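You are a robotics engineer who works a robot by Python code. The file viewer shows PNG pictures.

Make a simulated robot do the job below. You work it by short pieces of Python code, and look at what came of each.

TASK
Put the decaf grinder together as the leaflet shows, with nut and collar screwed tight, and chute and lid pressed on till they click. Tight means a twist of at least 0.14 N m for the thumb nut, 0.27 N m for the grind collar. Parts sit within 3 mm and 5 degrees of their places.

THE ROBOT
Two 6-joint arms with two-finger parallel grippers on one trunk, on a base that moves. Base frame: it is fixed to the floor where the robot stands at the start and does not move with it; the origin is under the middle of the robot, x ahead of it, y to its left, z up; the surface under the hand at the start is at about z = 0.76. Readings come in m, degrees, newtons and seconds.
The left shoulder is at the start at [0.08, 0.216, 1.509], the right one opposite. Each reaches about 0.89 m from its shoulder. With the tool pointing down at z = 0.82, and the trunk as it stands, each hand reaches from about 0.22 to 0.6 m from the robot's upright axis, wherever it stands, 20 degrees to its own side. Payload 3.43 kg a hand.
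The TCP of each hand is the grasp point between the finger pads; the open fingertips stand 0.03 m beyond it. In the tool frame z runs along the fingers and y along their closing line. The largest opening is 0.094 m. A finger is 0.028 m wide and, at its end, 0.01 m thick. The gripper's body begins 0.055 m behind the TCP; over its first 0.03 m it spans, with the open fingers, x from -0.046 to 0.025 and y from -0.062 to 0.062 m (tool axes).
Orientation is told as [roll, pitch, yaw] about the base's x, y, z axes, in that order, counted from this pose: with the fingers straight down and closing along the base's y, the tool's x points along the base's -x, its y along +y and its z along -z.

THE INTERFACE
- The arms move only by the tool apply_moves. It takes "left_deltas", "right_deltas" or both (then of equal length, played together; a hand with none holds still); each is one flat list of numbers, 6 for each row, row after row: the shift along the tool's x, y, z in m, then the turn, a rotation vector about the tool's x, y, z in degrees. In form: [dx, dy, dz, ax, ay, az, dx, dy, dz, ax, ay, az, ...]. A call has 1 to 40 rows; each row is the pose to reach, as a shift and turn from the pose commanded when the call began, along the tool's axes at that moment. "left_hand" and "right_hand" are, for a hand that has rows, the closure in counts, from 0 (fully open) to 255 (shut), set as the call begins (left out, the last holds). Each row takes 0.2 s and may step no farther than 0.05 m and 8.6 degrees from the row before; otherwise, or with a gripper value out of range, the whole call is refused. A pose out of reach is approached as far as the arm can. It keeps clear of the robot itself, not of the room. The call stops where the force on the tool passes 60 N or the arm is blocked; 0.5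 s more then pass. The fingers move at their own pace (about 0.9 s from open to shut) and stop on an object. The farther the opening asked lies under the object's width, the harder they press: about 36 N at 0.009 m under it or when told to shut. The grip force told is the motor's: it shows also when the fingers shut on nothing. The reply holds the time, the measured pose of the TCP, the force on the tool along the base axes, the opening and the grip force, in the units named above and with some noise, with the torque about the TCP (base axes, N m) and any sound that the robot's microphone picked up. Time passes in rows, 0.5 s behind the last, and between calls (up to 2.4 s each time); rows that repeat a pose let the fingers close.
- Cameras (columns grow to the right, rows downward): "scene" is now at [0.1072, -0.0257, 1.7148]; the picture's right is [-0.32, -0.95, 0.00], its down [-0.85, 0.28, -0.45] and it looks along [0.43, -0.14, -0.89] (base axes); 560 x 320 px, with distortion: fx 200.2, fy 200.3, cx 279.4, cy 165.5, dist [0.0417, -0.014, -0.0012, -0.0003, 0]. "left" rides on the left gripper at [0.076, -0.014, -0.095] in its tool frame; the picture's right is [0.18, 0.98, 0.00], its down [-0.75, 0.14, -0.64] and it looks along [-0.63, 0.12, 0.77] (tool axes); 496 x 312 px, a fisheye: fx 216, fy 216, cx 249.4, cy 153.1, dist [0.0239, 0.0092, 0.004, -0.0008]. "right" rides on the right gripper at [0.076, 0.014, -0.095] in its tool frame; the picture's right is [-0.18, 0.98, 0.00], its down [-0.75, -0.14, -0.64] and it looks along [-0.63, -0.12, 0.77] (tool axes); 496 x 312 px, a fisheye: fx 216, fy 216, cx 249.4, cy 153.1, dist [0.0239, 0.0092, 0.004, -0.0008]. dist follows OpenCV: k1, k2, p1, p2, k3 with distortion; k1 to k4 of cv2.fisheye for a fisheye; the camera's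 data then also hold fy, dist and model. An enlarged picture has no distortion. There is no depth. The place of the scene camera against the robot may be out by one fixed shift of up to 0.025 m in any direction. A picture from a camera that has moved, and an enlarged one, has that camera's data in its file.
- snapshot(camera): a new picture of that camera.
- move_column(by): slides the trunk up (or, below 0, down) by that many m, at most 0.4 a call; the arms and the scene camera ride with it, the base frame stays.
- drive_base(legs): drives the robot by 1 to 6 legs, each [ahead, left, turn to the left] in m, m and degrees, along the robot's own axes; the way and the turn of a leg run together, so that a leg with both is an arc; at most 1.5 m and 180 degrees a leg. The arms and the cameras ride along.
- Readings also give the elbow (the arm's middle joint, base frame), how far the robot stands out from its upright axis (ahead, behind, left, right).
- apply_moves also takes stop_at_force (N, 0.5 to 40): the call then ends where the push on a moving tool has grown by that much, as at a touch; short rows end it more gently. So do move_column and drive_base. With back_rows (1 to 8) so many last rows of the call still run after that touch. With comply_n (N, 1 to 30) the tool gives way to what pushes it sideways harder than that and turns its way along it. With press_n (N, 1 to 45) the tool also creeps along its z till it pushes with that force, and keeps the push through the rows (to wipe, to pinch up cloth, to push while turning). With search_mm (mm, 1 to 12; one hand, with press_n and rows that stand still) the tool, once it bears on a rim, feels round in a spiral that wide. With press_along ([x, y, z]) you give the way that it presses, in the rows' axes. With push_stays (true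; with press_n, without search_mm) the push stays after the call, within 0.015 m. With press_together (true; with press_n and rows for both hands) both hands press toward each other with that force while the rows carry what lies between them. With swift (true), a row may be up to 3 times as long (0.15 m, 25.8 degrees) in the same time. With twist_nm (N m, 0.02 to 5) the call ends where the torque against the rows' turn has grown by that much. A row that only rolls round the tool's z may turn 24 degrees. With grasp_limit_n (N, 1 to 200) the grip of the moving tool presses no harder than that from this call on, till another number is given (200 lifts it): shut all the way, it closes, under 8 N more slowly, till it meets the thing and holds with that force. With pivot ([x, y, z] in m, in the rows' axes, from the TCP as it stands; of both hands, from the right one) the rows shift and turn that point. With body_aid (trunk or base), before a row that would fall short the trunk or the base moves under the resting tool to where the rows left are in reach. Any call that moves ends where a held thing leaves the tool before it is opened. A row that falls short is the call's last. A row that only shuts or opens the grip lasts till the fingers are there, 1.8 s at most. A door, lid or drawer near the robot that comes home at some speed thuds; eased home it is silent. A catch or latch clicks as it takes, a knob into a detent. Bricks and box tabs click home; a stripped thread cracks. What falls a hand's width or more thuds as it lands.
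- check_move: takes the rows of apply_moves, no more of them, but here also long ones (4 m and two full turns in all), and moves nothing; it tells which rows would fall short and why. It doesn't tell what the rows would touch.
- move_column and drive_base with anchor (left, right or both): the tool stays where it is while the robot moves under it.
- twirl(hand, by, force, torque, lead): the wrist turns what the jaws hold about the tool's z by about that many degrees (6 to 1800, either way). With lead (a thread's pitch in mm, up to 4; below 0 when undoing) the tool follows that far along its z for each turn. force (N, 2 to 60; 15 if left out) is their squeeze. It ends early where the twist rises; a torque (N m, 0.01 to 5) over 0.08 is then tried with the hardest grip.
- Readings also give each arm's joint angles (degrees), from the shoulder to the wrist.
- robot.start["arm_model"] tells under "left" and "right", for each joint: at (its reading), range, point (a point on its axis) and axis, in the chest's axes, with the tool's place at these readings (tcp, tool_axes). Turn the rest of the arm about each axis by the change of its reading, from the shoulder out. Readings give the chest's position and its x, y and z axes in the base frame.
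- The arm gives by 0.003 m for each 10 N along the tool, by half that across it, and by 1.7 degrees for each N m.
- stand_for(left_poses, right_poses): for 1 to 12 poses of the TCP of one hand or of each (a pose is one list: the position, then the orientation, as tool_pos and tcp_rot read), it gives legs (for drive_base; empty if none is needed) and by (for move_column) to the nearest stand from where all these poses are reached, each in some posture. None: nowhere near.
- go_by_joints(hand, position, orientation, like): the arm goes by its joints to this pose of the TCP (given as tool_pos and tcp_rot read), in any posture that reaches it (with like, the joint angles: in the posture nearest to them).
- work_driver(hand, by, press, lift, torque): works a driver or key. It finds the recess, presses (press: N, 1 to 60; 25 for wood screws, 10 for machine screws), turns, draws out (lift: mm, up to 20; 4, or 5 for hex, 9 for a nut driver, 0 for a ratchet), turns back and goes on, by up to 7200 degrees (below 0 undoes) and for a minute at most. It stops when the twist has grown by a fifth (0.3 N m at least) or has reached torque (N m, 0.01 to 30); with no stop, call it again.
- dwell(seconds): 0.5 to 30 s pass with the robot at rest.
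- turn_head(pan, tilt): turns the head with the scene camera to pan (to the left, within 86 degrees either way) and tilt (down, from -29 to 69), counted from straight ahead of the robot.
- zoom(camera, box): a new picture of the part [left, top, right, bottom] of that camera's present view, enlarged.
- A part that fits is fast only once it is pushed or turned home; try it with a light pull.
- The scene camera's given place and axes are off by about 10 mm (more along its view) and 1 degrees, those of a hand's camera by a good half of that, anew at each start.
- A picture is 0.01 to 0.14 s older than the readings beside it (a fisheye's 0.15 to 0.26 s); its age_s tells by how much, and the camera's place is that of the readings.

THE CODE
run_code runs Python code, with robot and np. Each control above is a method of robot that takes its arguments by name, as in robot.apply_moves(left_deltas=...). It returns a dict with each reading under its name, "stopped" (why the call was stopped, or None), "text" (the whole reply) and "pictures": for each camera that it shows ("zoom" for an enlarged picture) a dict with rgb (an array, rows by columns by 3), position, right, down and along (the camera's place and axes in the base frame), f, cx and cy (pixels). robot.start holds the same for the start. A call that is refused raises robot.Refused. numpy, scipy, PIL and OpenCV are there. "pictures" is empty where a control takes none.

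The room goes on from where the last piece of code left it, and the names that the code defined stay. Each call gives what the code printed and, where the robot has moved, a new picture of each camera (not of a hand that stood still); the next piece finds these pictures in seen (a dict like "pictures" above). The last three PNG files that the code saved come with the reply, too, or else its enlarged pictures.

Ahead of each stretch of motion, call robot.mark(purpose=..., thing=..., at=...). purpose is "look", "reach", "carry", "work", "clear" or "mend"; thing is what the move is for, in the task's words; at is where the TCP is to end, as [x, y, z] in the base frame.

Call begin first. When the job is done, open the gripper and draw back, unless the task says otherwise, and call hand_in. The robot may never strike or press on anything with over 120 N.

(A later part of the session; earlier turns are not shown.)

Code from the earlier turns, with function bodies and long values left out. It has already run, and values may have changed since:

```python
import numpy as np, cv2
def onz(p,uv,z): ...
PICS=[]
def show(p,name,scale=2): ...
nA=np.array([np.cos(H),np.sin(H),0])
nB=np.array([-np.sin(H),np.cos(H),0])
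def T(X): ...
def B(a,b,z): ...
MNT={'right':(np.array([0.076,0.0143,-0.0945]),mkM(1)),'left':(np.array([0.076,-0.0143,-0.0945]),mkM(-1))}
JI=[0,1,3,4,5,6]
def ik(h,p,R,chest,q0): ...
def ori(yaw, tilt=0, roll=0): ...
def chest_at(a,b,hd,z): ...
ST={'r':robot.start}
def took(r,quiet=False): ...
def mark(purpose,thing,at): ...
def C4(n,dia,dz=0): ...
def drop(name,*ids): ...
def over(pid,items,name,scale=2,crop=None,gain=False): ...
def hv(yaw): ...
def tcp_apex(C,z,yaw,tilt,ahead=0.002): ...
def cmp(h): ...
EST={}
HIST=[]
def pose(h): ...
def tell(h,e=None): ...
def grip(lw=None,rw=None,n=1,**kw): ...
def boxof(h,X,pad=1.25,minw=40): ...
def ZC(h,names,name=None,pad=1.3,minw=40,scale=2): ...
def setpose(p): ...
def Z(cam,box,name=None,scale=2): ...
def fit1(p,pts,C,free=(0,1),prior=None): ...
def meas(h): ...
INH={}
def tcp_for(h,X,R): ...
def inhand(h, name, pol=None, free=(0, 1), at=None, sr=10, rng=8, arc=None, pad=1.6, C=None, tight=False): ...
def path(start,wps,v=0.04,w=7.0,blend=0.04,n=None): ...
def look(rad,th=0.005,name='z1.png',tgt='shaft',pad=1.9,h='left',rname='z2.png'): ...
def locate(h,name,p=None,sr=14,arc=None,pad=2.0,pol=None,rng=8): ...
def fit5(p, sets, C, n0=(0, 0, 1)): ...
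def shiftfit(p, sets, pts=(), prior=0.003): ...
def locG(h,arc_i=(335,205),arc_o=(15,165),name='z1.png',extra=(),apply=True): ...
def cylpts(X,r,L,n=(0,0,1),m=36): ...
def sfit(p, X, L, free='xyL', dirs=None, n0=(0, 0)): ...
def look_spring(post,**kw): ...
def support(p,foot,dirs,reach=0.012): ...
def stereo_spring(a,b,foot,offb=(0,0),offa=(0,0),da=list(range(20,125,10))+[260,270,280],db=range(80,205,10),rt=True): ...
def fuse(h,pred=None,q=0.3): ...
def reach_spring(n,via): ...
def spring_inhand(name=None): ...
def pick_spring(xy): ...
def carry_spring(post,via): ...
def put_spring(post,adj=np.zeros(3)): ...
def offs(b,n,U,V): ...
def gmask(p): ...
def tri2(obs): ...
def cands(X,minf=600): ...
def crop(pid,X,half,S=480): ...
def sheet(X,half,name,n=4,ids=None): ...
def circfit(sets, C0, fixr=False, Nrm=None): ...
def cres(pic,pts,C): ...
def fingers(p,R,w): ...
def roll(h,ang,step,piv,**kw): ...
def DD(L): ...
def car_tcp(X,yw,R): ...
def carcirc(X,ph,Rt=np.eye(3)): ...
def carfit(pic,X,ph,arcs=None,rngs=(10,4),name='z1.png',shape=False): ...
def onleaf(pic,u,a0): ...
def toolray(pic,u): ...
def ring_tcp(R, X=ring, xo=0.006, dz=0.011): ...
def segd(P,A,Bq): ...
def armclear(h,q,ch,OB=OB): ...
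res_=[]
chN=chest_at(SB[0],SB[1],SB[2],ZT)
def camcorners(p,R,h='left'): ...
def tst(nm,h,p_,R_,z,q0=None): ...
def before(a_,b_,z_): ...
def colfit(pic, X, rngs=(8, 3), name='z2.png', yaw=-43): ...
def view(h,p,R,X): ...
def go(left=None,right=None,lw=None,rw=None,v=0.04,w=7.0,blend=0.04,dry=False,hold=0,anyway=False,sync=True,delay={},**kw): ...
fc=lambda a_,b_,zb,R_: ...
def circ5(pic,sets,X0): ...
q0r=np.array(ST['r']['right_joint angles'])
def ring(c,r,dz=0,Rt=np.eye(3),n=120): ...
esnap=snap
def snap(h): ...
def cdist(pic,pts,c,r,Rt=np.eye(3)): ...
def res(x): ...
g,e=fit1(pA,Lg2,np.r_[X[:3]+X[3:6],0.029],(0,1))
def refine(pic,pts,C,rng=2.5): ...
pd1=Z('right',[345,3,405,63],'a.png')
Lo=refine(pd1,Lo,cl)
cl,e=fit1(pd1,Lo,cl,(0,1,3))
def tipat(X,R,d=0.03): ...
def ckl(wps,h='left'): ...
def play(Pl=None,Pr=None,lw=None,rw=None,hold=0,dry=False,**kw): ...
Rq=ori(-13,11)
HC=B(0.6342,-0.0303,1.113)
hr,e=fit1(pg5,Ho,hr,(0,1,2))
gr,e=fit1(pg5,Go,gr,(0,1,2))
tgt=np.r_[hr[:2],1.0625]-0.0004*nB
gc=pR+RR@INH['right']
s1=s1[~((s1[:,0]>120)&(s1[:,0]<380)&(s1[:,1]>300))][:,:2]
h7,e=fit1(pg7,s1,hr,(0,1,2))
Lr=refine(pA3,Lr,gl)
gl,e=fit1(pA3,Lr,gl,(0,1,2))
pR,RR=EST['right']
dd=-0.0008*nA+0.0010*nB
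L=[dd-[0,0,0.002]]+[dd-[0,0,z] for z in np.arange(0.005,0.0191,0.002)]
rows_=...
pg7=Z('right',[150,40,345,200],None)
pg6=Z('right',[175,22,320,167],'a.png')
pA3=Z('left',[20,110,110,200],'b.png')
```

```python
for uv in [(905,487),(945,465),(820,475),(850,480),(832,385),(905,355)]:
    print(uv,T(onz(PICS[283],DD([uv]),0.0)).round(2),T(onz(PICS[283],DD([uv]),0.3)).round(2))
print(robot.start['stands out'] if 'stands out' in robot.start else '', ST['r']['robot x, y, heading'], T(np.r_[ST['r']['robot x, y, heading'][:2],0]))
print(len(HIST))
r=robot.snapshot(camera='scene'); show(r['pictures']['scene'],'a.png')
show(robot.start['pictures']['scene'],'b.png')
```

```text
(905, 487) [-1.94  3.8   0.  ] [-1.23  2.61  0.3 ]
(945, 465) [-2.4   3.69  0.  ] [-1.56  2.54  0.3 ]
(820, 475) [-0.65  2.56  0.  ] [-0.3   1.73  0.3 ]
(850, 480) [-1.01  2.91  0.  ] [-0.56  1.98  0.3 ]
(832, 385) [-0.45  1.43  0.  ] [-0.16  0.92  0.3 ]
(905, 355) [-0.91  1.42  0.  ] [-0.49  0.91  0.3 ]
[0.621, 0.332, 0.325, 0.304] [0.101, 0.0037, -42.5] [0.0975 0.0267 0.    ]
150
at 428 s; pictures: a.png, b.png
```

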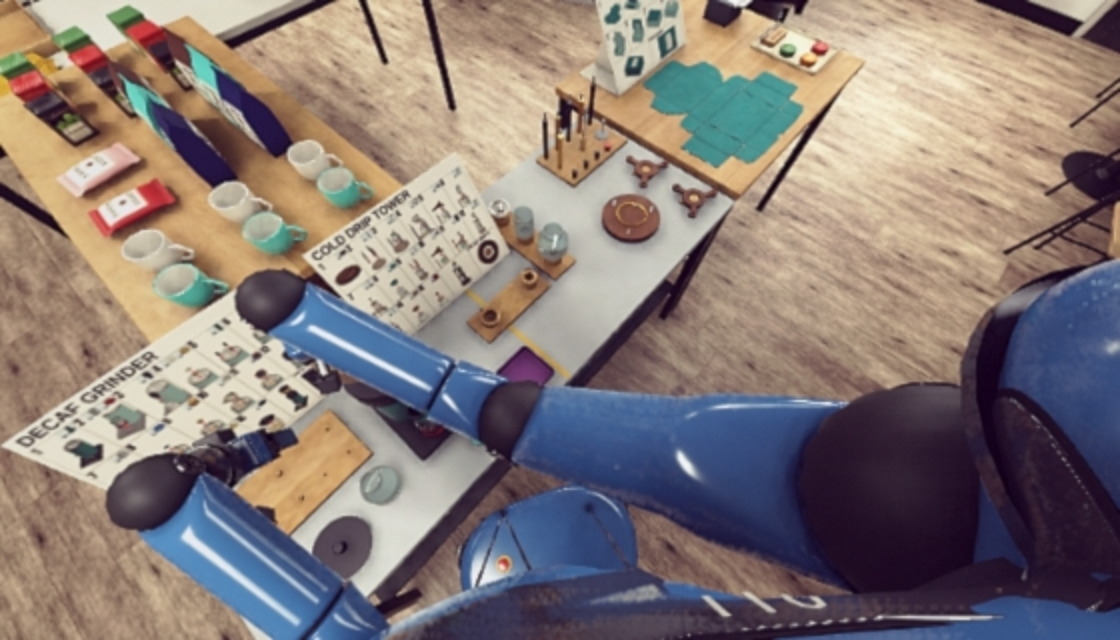

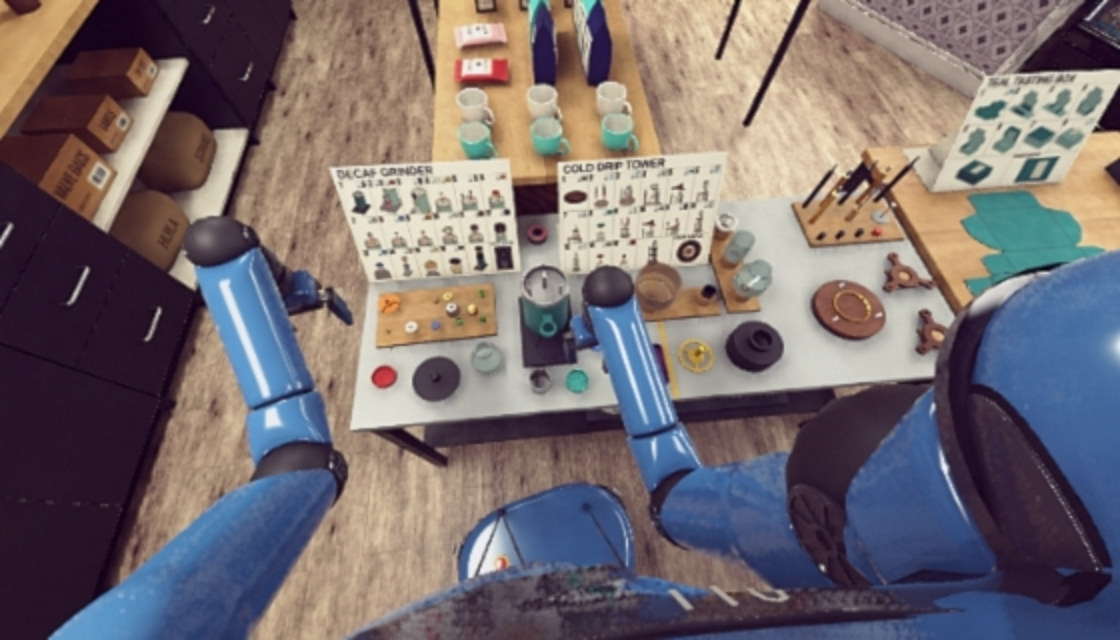

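```python
from matplotlib.path import Path as MP
mask=MP([(103,236),(119,194),(168,185),(203,105),(222,100),(268,93),(286,93),(320,168),(383,163),(400,213),(421,248),(428,312),(80,312),(85,262)])
NS=(-0.015,0.06,-10.0)
chN=chest_at(*NS,1.505)
HC=B(0.6335,-0.029,1.112)
tg=np.vstack([ring(HC,0.06,0.0,n=24),ring(HC,0.06,0.02,n=24),ring(HC,0.057,-0.03,n=24)])
q0r=np.array(ST['r']['right_joint angles'])
res_=[]
for yaw in (10,20,30,40,50):
  for tl in (25,35,45):
    R_=ori(yaw,tl)
    for ang in (40,55,70,85):
      for dist in (0.26,0.30):
        cam=HC-dist*hv(ang)+[0,0,0.0]
        p_=cam-R_@MNT['right'][0]
        uv=view('right',p_,R_,tg)
        vis=(~mask.contains_points(uv))&(np.hypot(uv[:,0]-249,uv[:,1]-153)<235)&(uv[:,1]>3)
        if vis.mean()<0.97: continue
        q,e=ik('right',p_,R_,chN,q0r)
        tip=p_+0.03*R_[:,2]
        if e<0.5: res_.append((yaw,tl,ang,dist,round(vis.mean(),2),T(p_).round(3),q[JI].round(),round(np.linalg.norm((tip-HC)[:2]),3),uv.mean(0).round()))
for x_ in res_: print(x_)
```

```text
Traceback (most recent call last):
  File "code228", line 1, in <module>
    from matplotlib.path import Path as MP
ModuleNotFoundError: No module named 'matplotlib'
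at 428 s; pictures: none, as the robot has not moved
```

```python
import cv2
MK=np.array([(103,236),(119,194),(168,185),(203,105),(222,100),(268,93),(286,93),(320,168),(383,163),(400,213),(421,248),(428,312),(80,312),(85,262)],np.float32)
inmask=lambda uv: np.array([cv2.pointPolygonTest(MK,(float(u),float(v)),False)>=0 for u,v in uv])
NS=(-0.015,0.06,-10.0)
chN=chest_at(*NS,1.505)
HC=B(0.6335,-0.029,1.112)
tg=np.vstack([ring(HC,0.06,0.0,n=24),ring(HC,0.06,0.02,n=24),ring(HC,0.057,-0.03,n=24)])
q0r=np.array(ST['r']['right_joint angles'])
res_=[]
for yaw in (10,20,30,40,50):
  for tl in (25,35,45,55):
    R_=ori(yaw,tl)
    for ang in (40,55,70,85):
      for dist in (0.26,0.30):
        cam=HC-dist*hv(ang)+[0,0,0.0]
        p_=cam-R_@MNT['right'][0]
        uv=view('right',p_,R_,tg)
        vis=(~inmask(uv))&(np.hypot(uv[:,0]-249,uv[:,1]-153)<235)&(uv[:,1]>3)
        if vis.mean()<0.95: continue
        q,e=ik('right',p_,R_,chN,q0r)
        tip=p_+0.03*R_[:,2]
        if e<0.5: res_.append((yaw,tl,ang,dist,float(round(vis.mean(),2)),T(p_).round(3),q[JI].round(),float(round(np.linalg.norm((tip-HC)[:2]),3)),uv.mean(0).round()))
for x_ in res_: print(*x_)
```

```text
10 55 40 0.26 1.0 [ 0.556 -0.189  1.12 ] [ -2.   4. 109.  17. -61. -19.] 0.165 [386. 115.]
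10 55 40 0.3 1.0 [ 0.525 -0.215  1.12 ] [  3.   0. 114.  21. -63. -24.] 0.2 [386. 115.]
20 55 40 0.3 0.96 [ 0.522 -0.194  1.12 ] [  4.   1. 113.  30. -67. -34.] 0.18 [347. 120.]
20 55 55 0.26 1.0 [ 0.603 -0.214  1.12 ] [  4.  14.  97.  31. -64. -36.] 0.177 [406. 112.]
20 55 55 0.3 1.0 [ 0.58  -0.247  1.12 ] [  9.  12.  99.  34. -67. -40.] 0.212 [406. 113.]
30 45 70 0.3 1.0 [ 0.642 -0.263  1.099] [  9.  28.  76.  34. -74. -50.] 0.225 [430. 143.]
30 55 55 0.26 1.0 [ 0.596 -0.194  1.12 ] [  5.  15.  95.  38. -69. -45.] 0.153 [367. 117.]
30 55 55 0.3 1.0 [ 0.573 -0.227  1.12 ] [ 10.  13.  98.  41. -73. -48.] 0.189 [367. 117.]
30 55 70 0.3 1.0 [ 0.643 -0.263  1.12 ] [ 11.  25.  79.  43. -69. -53.] 0.224 [425. 110.]
40 55 70 0.26 1.0 [ 0.646 -0.206  1.12 ] [  7.  27.  77.  46. -73. -58.] 0.165 [386. 115.]
40 55 70 0.3 1.0 [ 0.633 -0.244  1.12 ] [ 11.  27.  77.  48. -76. -61.] 0.2 [386. 115.]
50 55 70 0.3 0.96 [ 0.62  -0.227  1.12 ] [ 11.  28.  75.  51. -83. -69.] 0.18 [347. 120.]
50 55 85 0.26 1.0 [ 0.7   -0.205  1.12 ] [  6.  42.  50.  52. -72. -74.] 0.177 [406. 112.]
50 55 85 0.3 1.0 [ 0.696 -0.244  1.12 ] [ 10.  45.  45.  53. -74. -78.] 0.212 [406. 113.]
at 428 s; pictures: none, as the robot has not moved
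```

```python
bp=T(np.r_[ST['r']['robot x, y, heading'][:2],0])[:2]; hd=ST['r']['robot x, y, heading'][2]+13.2
dth=NS[2]-hd
def rot2(v,a): a=np.radians(a); return np.array([v[0]*np.cos(a)-v[1]*np.sin(a),v[0]*np.sin(a)+v[1]*np.cos(a)])
pv=bp+rot2(np.array([0.59,-0.245])-NS[:2],-dth); print(bp,hd,dth,pv)
pR,RR=EST['right']
pV=B(pv[0],pv[1],1.118); RV=ori(20-dth,52)
P=[(pR,RR)]*3+[(pR+[0,0,0.014],RR),(pR+[0,0,0.04],RR),(pR+[0,0,0.064],RR),(pR+[0,0,0.076]-0.008*nB,ori(-13,14))]
P+=path(P[-1],[(B(0.62,-0.19,1.175),ori(-8,24),0.05),(pV,RV)],0.04,7,0.04)
mark('clear','finger guard',pV)
play(Pr=P,rw=0.03,hold=1,grasp_limit_n=200)
pA3=Z('left',[20,110,110,200],'b.png')
r=robot.zoom(camera='scene',box=[140,140,230,230]); show(r['pictures']['zoom'],'a.png')
```

```text
[0.0975 0.0267] -29.3 19.3 [ 0.5677 -0.4612]
t 432.4 stopped None | right joints allow a turn about the tool's z of: [210.0, -130.0]
right T [ 0.567  -0.4614  1.1186] ytr [ 0.86 52.03 -0.21] dev [-1.7 -0.6  1.5] F [-0.8 -0.3  0.3] M [-0.01 -0.03  0.03] w 0.0296 g 0.1 q [  8  14  97  31 -69 -38]
at 432 s; pictures: scene, right, b.png, a.png
```

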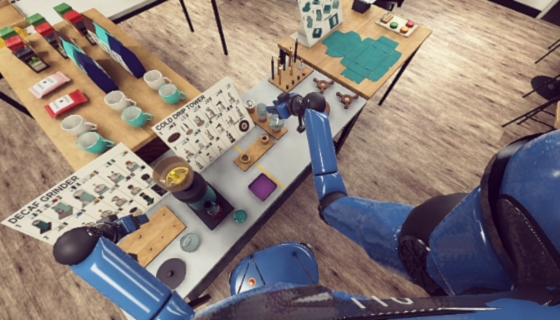

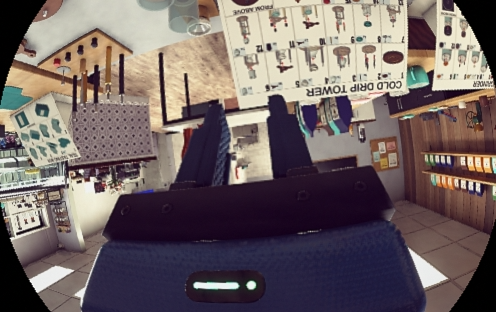

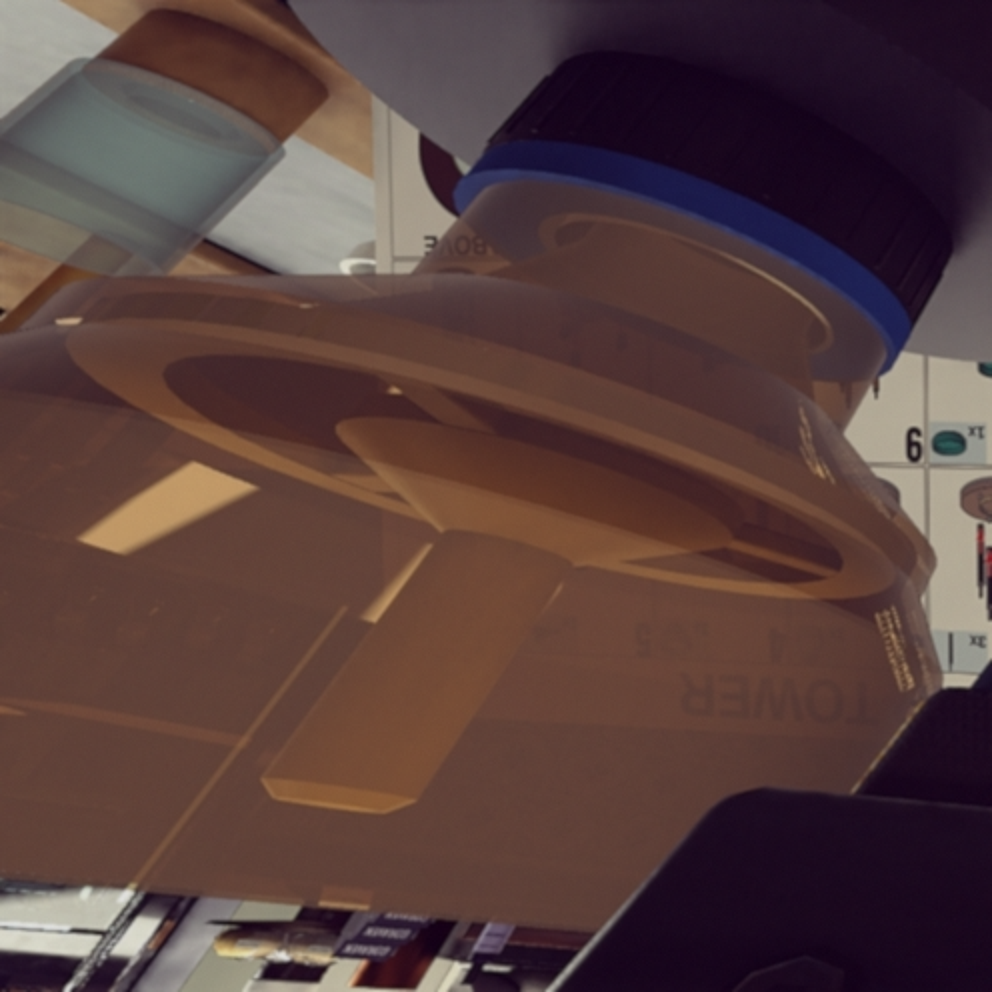

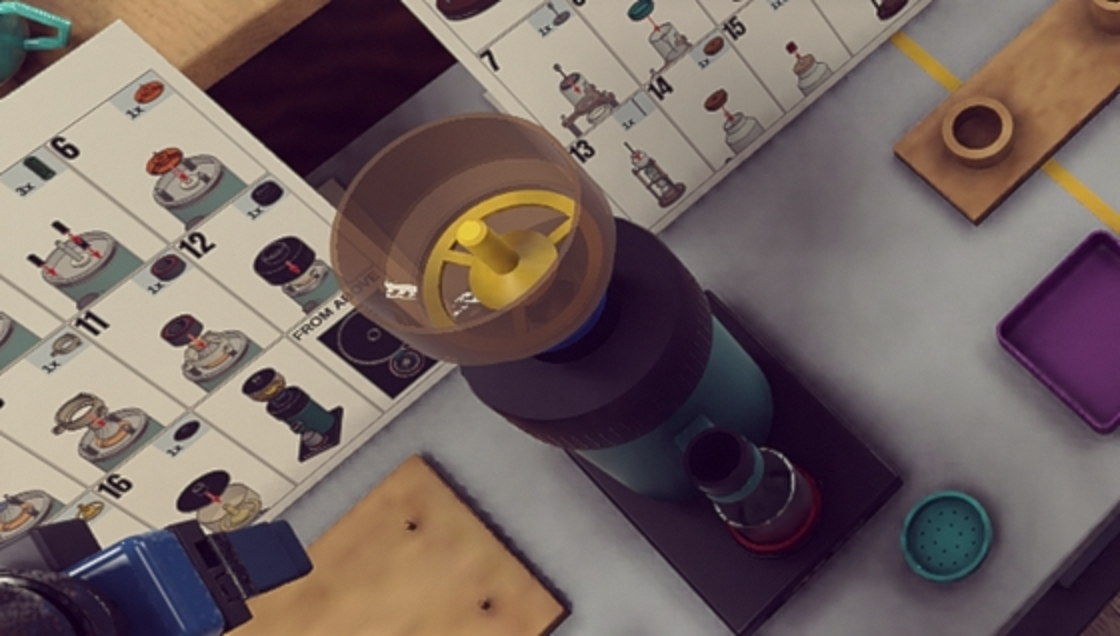

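```python
dv=rot2(np.array(NS[:2])-bp,-hd); leg=rot2(dv,-dth/2)*(np.radians(dth)/2)/np.sin(np.radians(dth)/2); print(leg)
mark('reach','lid',np.r_[cl[:2],0.805])
r=took(robot.drive_base(legs=[[float(leg[0]),float(leg[1]),float(dth)]])); fuse('left'); fuse('right'); tell('left'); tell('right')
print(r['robot x, y, heading'],T(np.r_[r['robot x, y, heading'][:2],0]),r['chest position'])
pv1=Z('right',[335,55,475,195],'a.png')
```

```text
[-0.1177 -0.0065]
t 434.5 stopped None | 
left T [0.4145 0.3556 1.0638] ytr [ 4.16 23.04 -0.44] dev None F [-0.9  0.5 -0.9] M [ 0.01 -0.05  0.03] w 0.0657 g 0.0 q [ 32 -13 130   7 -94 -15]
right T [ 0.588  -0.2471  1.1183] ytr [20.34 52.03 -0.56] dev None F [-0.2 -0.4  1.3] M [ 0.04 -0.02  0.01] w 0.0296 g 0.0 q [  8  14  97  31 -69 -38]
[0.0004, 0.0675, -23.5] [-0.015   0.0658  0.    ] [-0.0031, 0.0659, 1.5043]
at 434 s; pictures: scene, right, left, a.png
```

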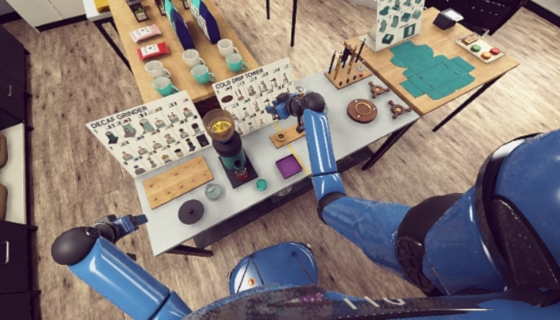

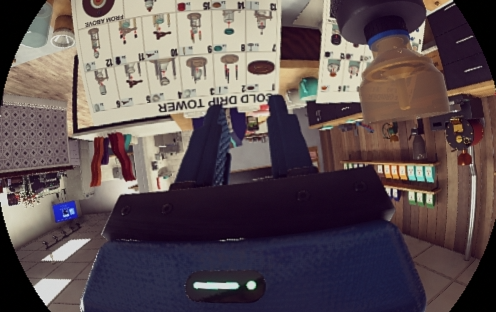

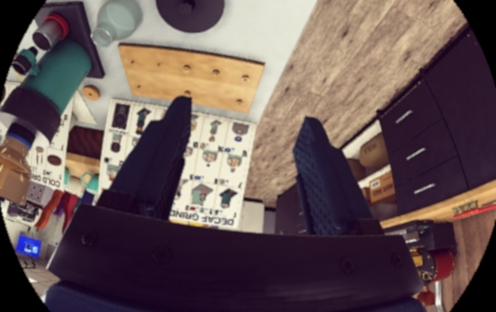

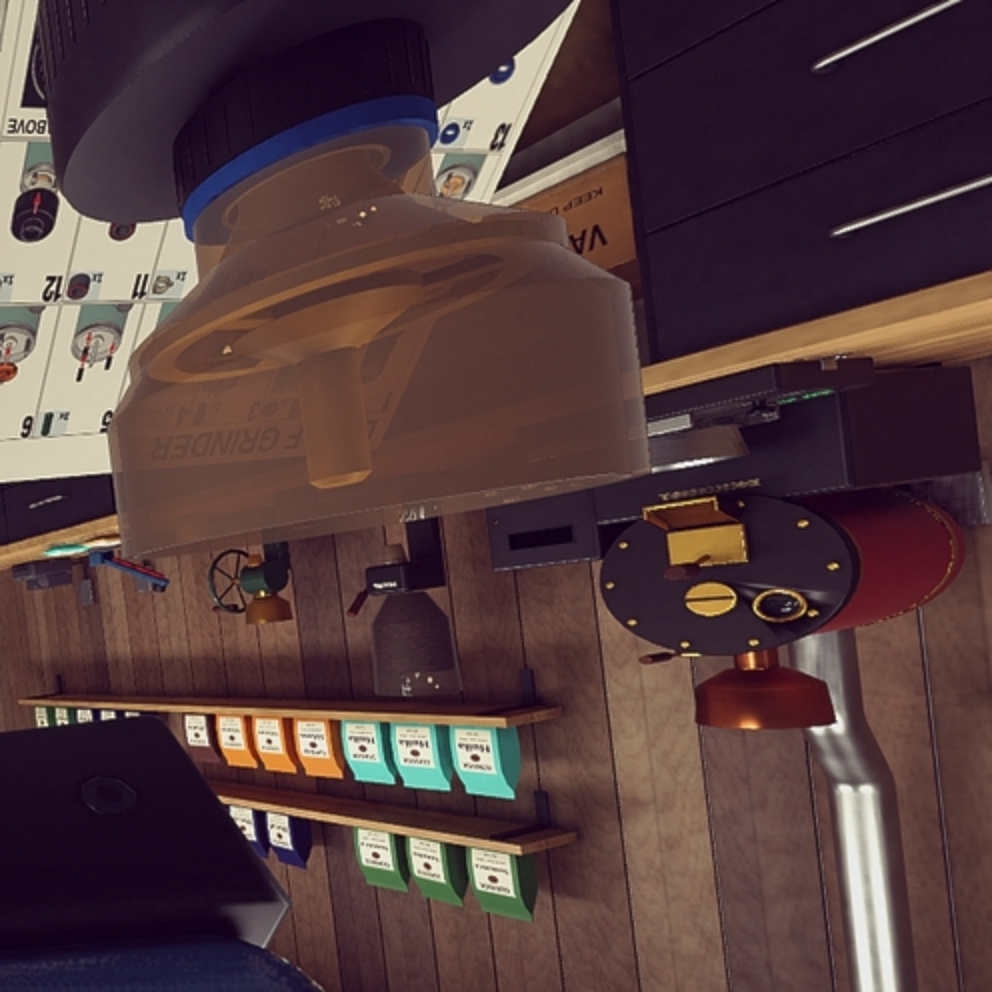

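```python
SB=(-0.016,0.063,-10.2)
Rl=ori(-10)
lh=np.r_[cl[:2],0.862]
mark('reach','lid',np.r_[cl[:2],0.803])
go(left=[(lh,Rl)],lw=0.042,v=0.04,hold=2,grasp_limit_n=200)
pd3=ZC('left',['lid'],'a.png',pad=1.15)
print(pd3['id'],pd3['box'])
```

```text
t 436.8 stopped None | left joints allow a turn about the tool's z of: [160.0, -180.0]
left T [0.4902 0.2549 0.8622] ytr [-9.89  0.01  0.03] dev [2.2 0.4 0.6] F [ 0.8  0.2 -0.9] M [-0.01  0.02 -0.01] w 0.0419 g 0.1 q [  9   7  74   0 -81  -9]
pic 317 left [168.   0. 324. 155.] f 551.2
317 [np.float64(168.07868818898226), 0, np.float64(324.26581765195687), np.float64(154.83862656537667)]
at 437 s; pictures: scene, left, a.png
```

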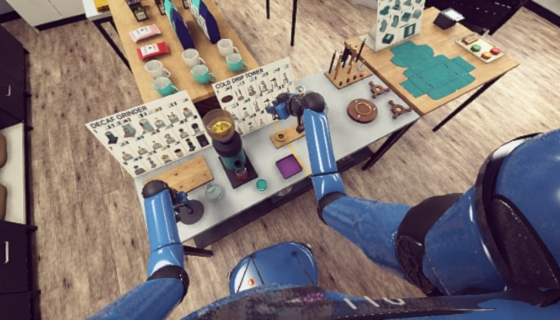

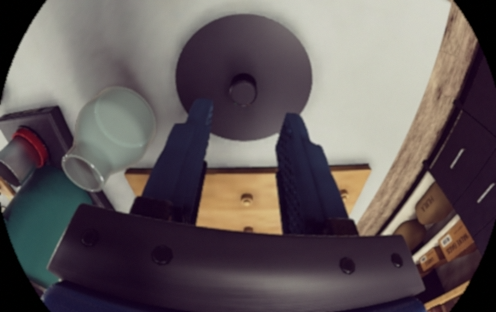

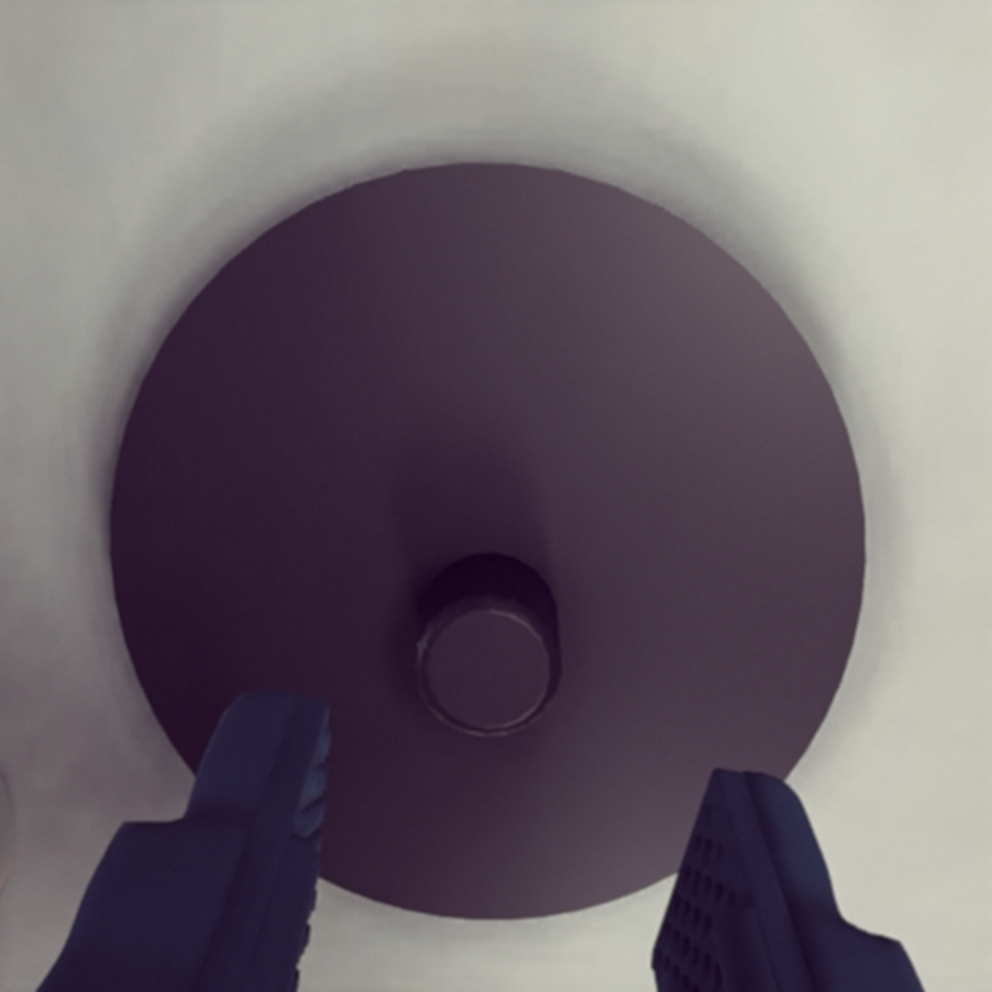

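```python
Lo3=DD([(110,535),(128,415),(190,295),(290,213),(400,171),(485,162),(600,180),(710,240),(800,335),(852,450),(865,545),(845,675),(800,760),(660,880),(580,908),(490,919),(400,910),(335,887),(180,752),(130,650)])
c3,e=fit1(pd3,Lo3,cl,(0,1,3)); Lo3=refine(pd3,Lo3,c3); c3,e=fit1(pd3,Lo3,c3,(0,1,3)); print(T(c3[:3]),c3[3],e)
for z in (0.768,0.770,0.772,0.774):
    a_,e1=fit1(pd3,Lo3,np.r_[c3[:2],z,c3[3]],(0,1,3)); b_,e2=fit1(pd1,Lo,np.r_[cl[:2],z,cl[3]],(0,1,3)); print(z,T(a_[:3]),round(a_[3],4),T(b_[:3]),round(b_[3],4))
x5,_=circ5(pd3,[(pd3,Lo3,c3[3],0,np.zeros(3))],c3[:3])
Kt3=DD([(425,668),(443,626),(488,610),(533,626),(551,668),(533,712),(488,729),(443,712)])
k3,e=fit1(pd3,Kt3,np.r_[c3[:2],0.789,0.009],(2,3)); print('knob',T(k3[:3]),k3[3],e)
over(pd3['id'],[ring(c3[:3],c3[3]),ring(k3[:3],k3[3]),ring(c3[:3],0.0105)],'a.png',gain=True)
```

```text
[0.4876 0.2518 0.77  ] 0.05982212294795267 0.14586100016761716
0.768 [0.4884 0.2517 0.768 ] 0.0605 [0.4892 0.2559 0.768 ] 0.0596
0.77 [0.4876 0.2518 0.77  ] 0.0598 [0.4894 0.2547 0.77  ] 0.0593
0.772 [0.4868 0.2518 0.772 ] 0.0591 [0.4896 0.2535 0.772 ] 0.059
0.774 [0.486  0.2518 0.774 ] 0.0585 [0.4898 0.2523 0.774 ] 0.0588
centre [0.4876 0.2518 0.7698] normal leans (a,b) deg [-0.27  0.09] med 0.06
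knob [0.4876 0.2518 0.7892] 0.009397022561466222 0.4045884478971851
at 437 s; pictures: a.png
```

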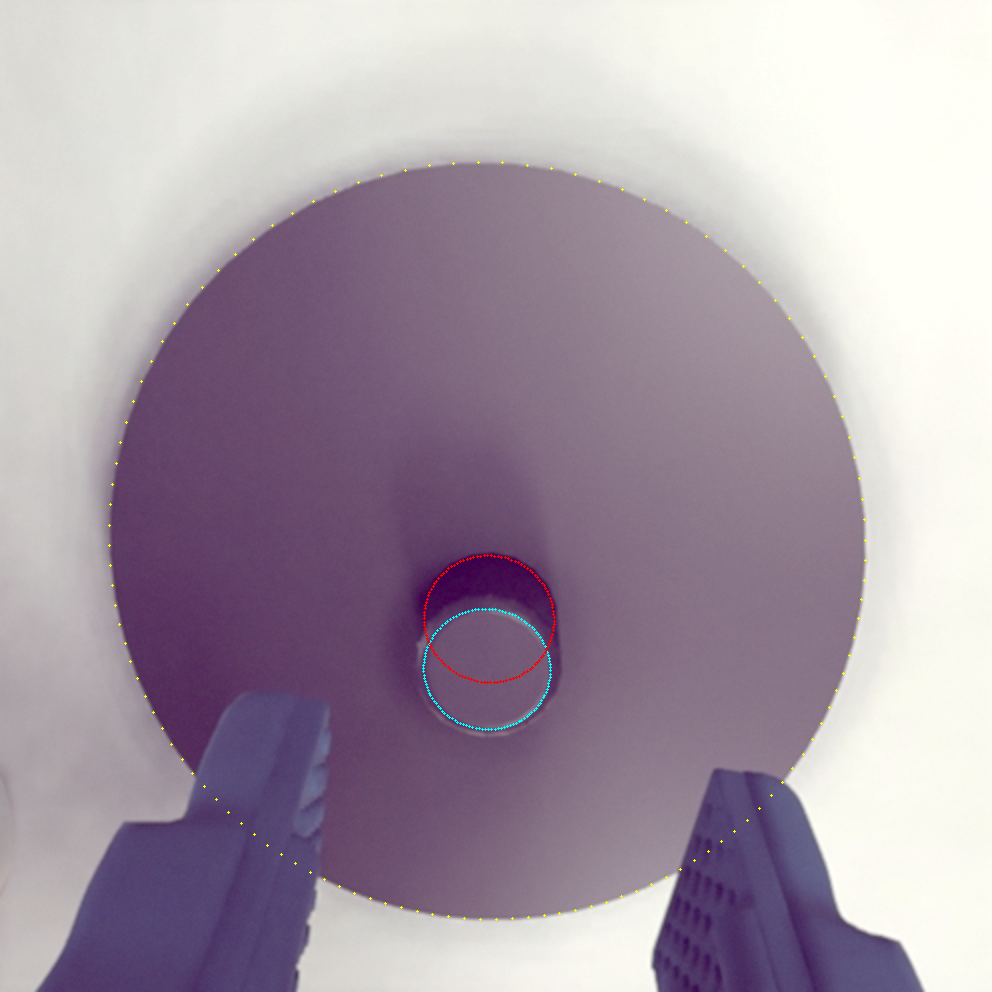

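```python
lc=B(0.4868,0.2518,0.772)
lg=np.r_[lc[:2],0.8045]+0.0006*Rl[:,1]
go(left=[(lg,Rl)],v=0.022,hold=1)
pd4=Z('left',[150,15,340,175],'a.png')
s1=esnap(pd4,ring(lc,0.0591,n=90),6,thr=5); s1=s1[np.isfinite(s1[:,0])]; s1=s1[s1[:,1]<270][:,:2]
for z in (0.770,0.772,0.774):
    a_,e1=fit1(pd4,s1,np.r_[lc[:2],z,0.059],(0,1,3)); print(z,T(a_[:3]),round(a_[3],4),round(e1,2))
over(pd4['id'],[ring(lc,0.0591),ring(lc,0.0093,0.019)]+fingers(*EST['left'],0.042),'a.png',gain=True)
```

```text
t 438.6 stopped None | left joints allow a turn about the tool's z of: [160.0, -180.0]
left T [0.487  0.2524 0.8043] ytr [-10.08   0.01   0.05] dev [ 0.5  0.2 -1.2] F [-0.2  0.8  0.3] M [-0.02  0.01 -0.02] w 0.0419 g 0.1 q [  9  10  59   0 -69  -9]
0.77 [0.4886 0.2516 0.77  ] 0.06 0.25
0.772 [0.4873 0.2516 0.772 ] 0.059 0.25
0.774 [0.4861 0.2516 0.774 ] 0.058 0.25
at 439 s; pictures: scene, left, a.png
```

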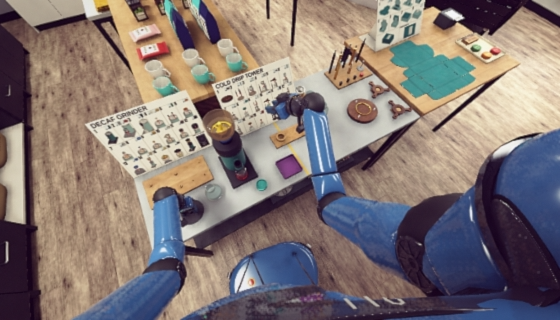

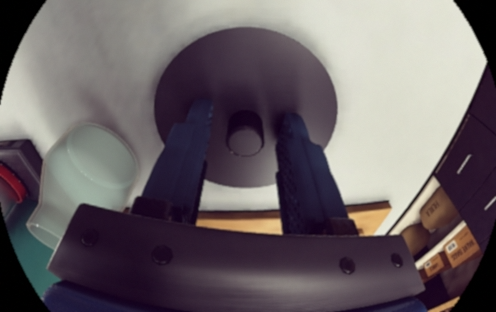

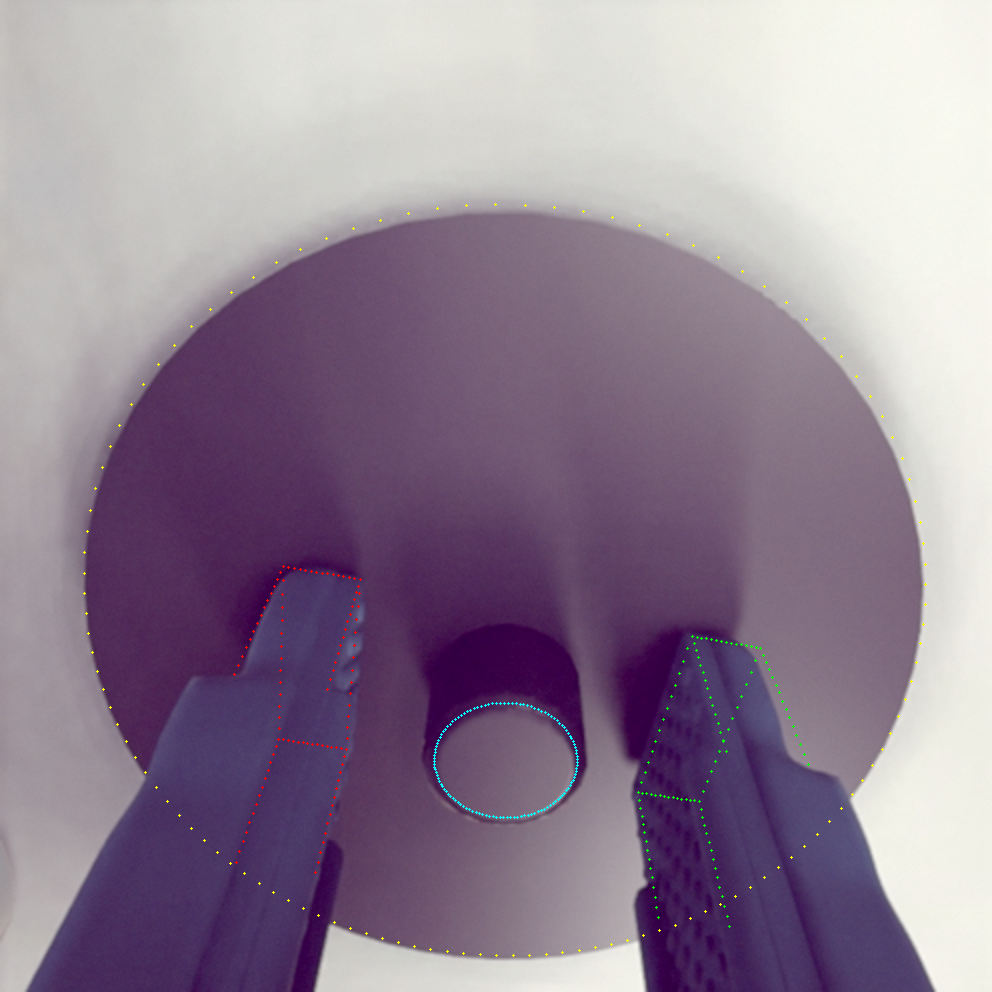

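```python
grip(lw=0.0,n=2,grasp_limit_n=36)
pd5=Z('left',[150,15,340,175],None)
s1=esnap(pd5,ring(B(0.4873,0.2516,0.772),0.059,n=90),6,thr=5); s1=s1[np.isfinite(s1[:,0])]; s1=s1[(s1[:,1]<370)|((s1[:,0]<75)|(s1[:,0]>420))][:,:2]
l5,e=fit1(pd5,s1,np.r_[lc,0.059],(0,1,2)); print(T(l5[:3]),e); x5,_=circ5(pd5,[(pd5,s1,0.059,0,np.zeros(3))],l5[:3])
pL,RL=EST['left']; INH['left']=RL.T@(x5[:3]-pL); print(INH['left'])
over(pd5['id'],[ring(x5[:3],0.059)],'a.png',gain=True)
Rm=ori(-25)
lh2=tcp_for('left',[HC[0],HC[1],1.139],Rm); print(T(lh2))
wl=[(pL+[0,0,0.10]+0.01*nB,Rl,0.04),(B(0.60,0.215,1.08),ori(-15),0.06),(B(0.66,0.125,1.173),ori(-20),0.04),(lh2,Rm)]
A=go(left=wl,v=0.04,dry=True)
for p_,R_ in A['left']: 
    n_=p_+R_@INH['left']; print(T(n_).round(3), round(np.linalg.norm((n_-HC)[:2]),3), round(np.linalg.norm((n_-B(0.523,0.126,0))[:2]),3))
```

```text
t 439.6 stopped None | left joints allow a turn about the tool's z of: [160.0, -180.0]
left T [0.487  0.2524 0.8043] ytr [-10.13  -0.01   0.08] dev [ 0.6  0.1 -1.2] F [-0.5 -0.4  0. ] M [ 0.01  0.01 -0.01] w 0.0207 g 35.7 q [  9  11  59   0 -69  -9]
[0.4873 0.2518 0.7723] 0.21423020948656926
centre [0.4873 0.2518 0.7723] normal leans (a,b) deg [-0.18  0.08] med 0.17
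[-0.0004 -0.0006  0.032 ]
[ 0.6333 -0.0283  1.171 ]
left rows 18 ik worst 7.6 qmin [ -18.    6.    0.   63.   -0. -115.  -10.] qmax [ 10.  49.   0.  89.   0. -74.   4.]
left hand would fall short: row 11, 12, 13 (row 11: joint 5 at its end (1 is at the shoulder); short by 0.03 m and 1.0 degrees; another posture of the arm reaches the last pose; with body_aid the robot looks for a place from which the rows are in reach)
[0.487 0.254 0.79 ] 0.318 0.132
[0.487 0.257 0.829] 0.322 0.136
[0.492 0.259 0.868] 0.321 0.136
[0.507 0.253 0.904] 0.309 0.128
[0.528 0.245 0.936] 0.293 0.119
[0.549 0.236 0.968] 0.278 0.113
[0.57  0.227 1.001] 0.264 0.111
[0.59  0.215 1.032] 0.248 0.112
[0.609 0.198 1.062] 0.228 0.112
[0.626 0.175 1.089] 0.204 0.114
[0.643 0.15  1.114] 0.179 0.122
[0.655 0.119 1.135] 0.15 0.132
[0.653 0.081 1.14 ] 0.111 0.137
[0.646 0.042 1.14 ] 0.072 0.149
[0.639 0.003 1.139] 0.032 0.169
[ 0.635 -0.02   1.139] 0.009 0.184
[ 0.634 -0.028  1.139] 0.001 0.19
[ 0.634 -0.029  1.139] 0.0 0.19
at 440 s; pictures: scene, left, a.png
```

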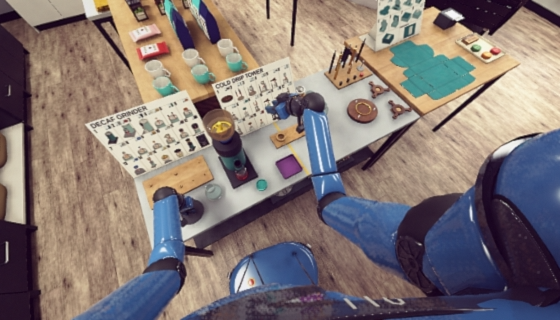

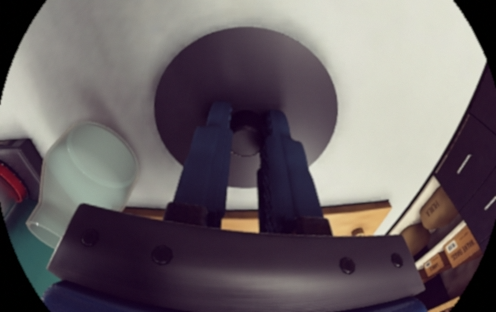

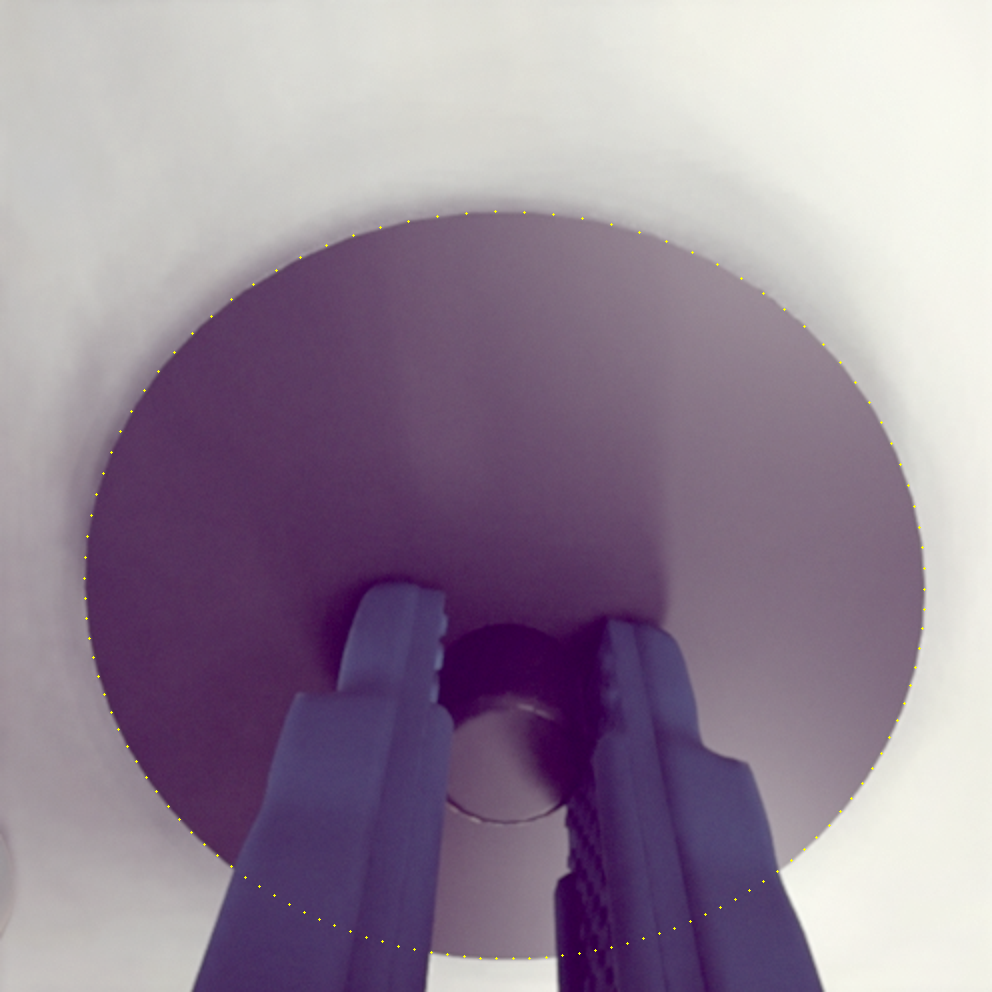

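```python
wl=[(pL+[0,0,0.10]+0.01*nB,Rl,0.04),(B(0.62,0.215,1.08),ori(-15,3),0.06),(B(0.68,0.125,1.176),ori(-20,5),0.04),(lh2,Rm)]
A=go(left=wl,v=0.04,dry=True)
for p_,R_ in A['left'][9:]: 
    n_=p_+R_@INH['left']; print(T(n_).round(3), round(np.linalg.norm((n_-HC)[:2]),3))
mark('carry','lid',tcp_for('left',[HC[0],HC[1],1.115],Rm))
go(left=wl,v=0.04,hold=2)
pv2=Z('right',[345,50,465,170],'a.png')
pd6=Z('left',[150,0,340,175],'b.png')
```

```text
left rows 18 ik worst 0.0 qmin [ -18.    6.    0.   63.   -0. -113.  -10.] qmax [ 10.  49.   0.  87.   1. -74.   4.]
every row is in reach
[0.648 0.175 1.089] 0.205
[0.665 0.15  1.116] 0.182
[0.676 0.118 1.138] 0.153
[0.669 0.08  1.143] 0.114
[0.656 0.041 1.141] 0.074
[0.644 0.003 1.14 ] 0.033
[ 0.636 -0.02   1.139] 0.009
[ 0.634 -0.028  1.139] 0.001
[ 0.634 -0.029  1.139] 0.0
t 443.7 stopped None | left joints allow a turn about the tool's z of: [170.0, -160.0]
left T [ 0.6336 -0.027   1.1711] ytr [-24.95   0.08  -0.08] dev [0.6 3.2 0.5] F [-0.3 -0.3 -1.2] M [-0.01 -0.02  0.03] w 0.0207 g 35.8 q [ -18   49   63    0 -111    4]
at 444 s; pictures: scene, left, a.png, b.png
```

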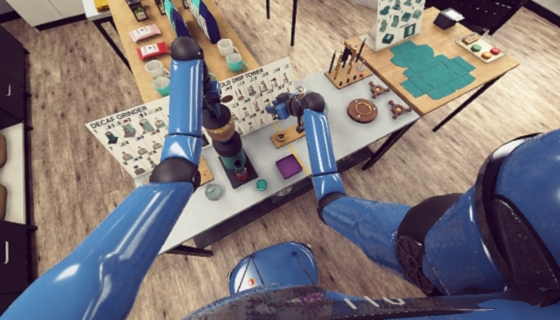

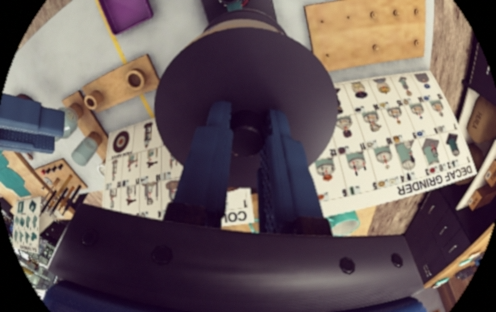

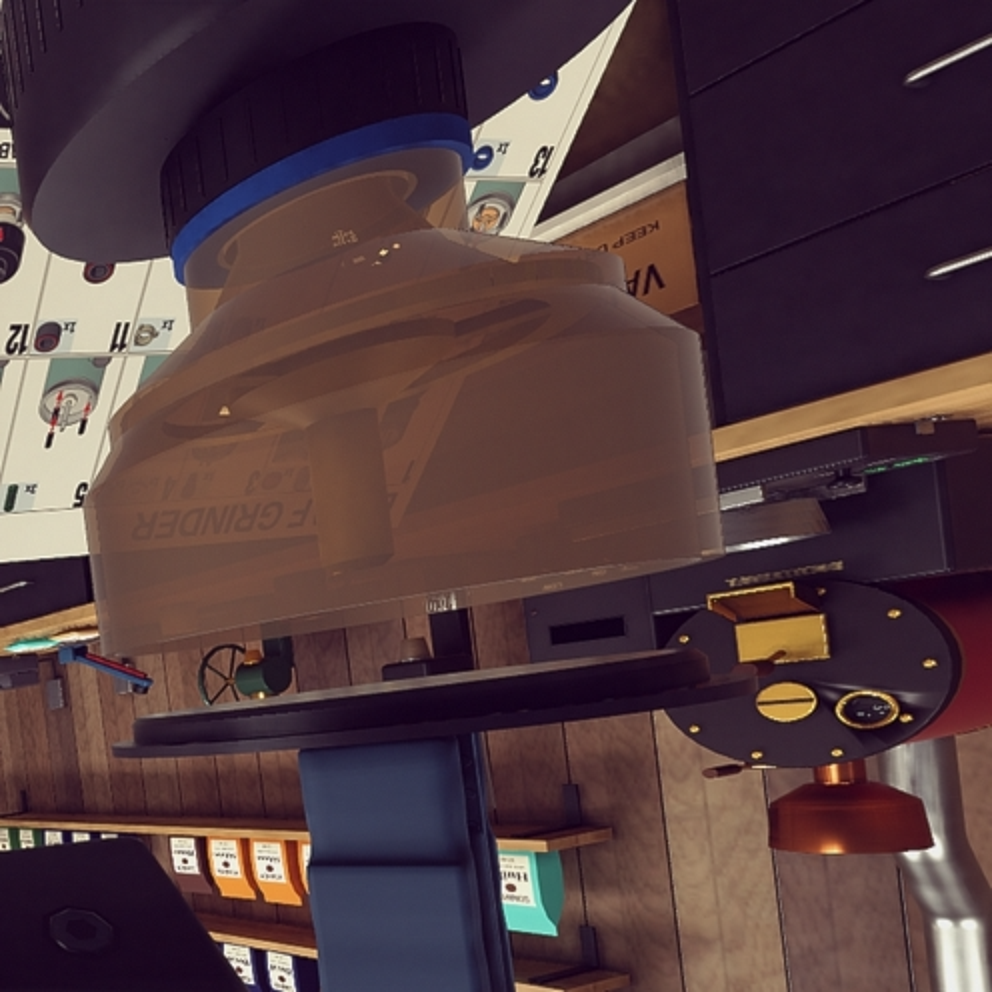

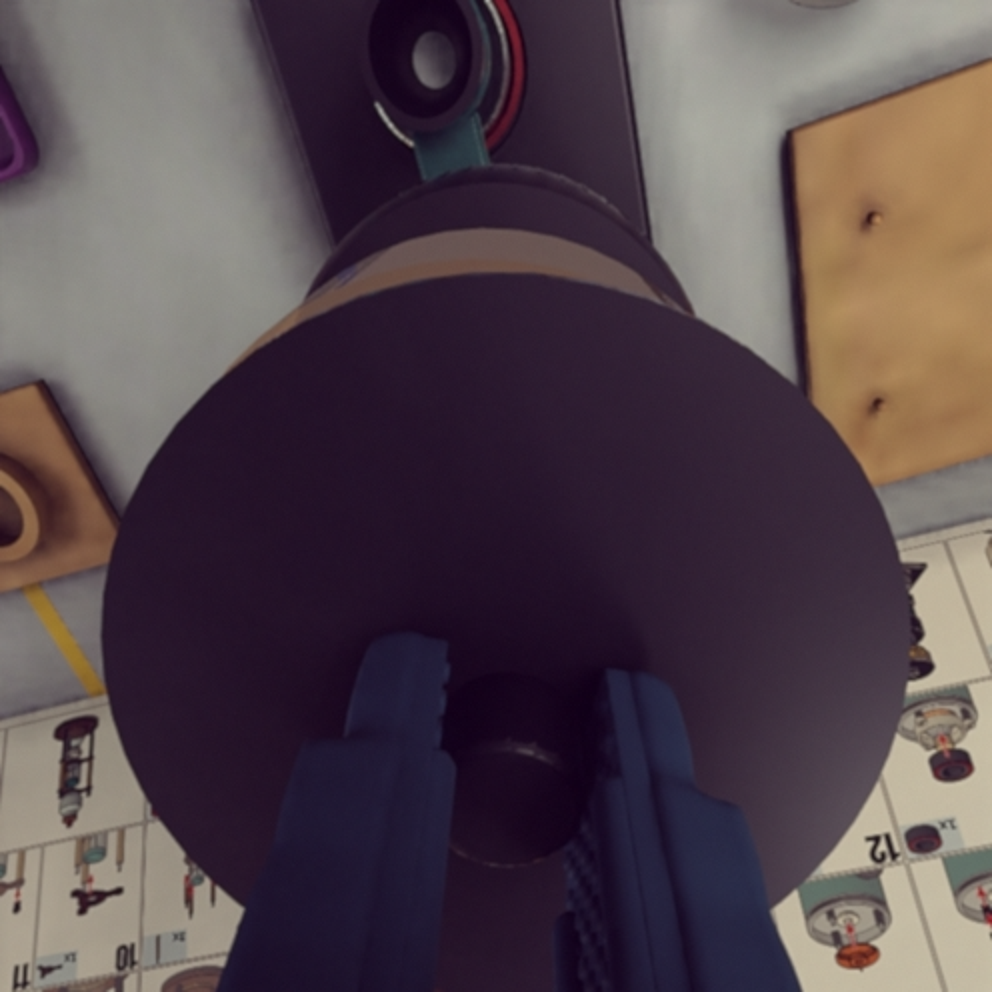

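```python
pv3=Z('right',[350,108,385,143],'a.png'); pv4=Z('right',[430,105,465,140],'b.png'); pd7=Z('left',[180,0,310,75],'c.png')
```

```text
at 444 s; pictures: a.png, b.png, c.png
```

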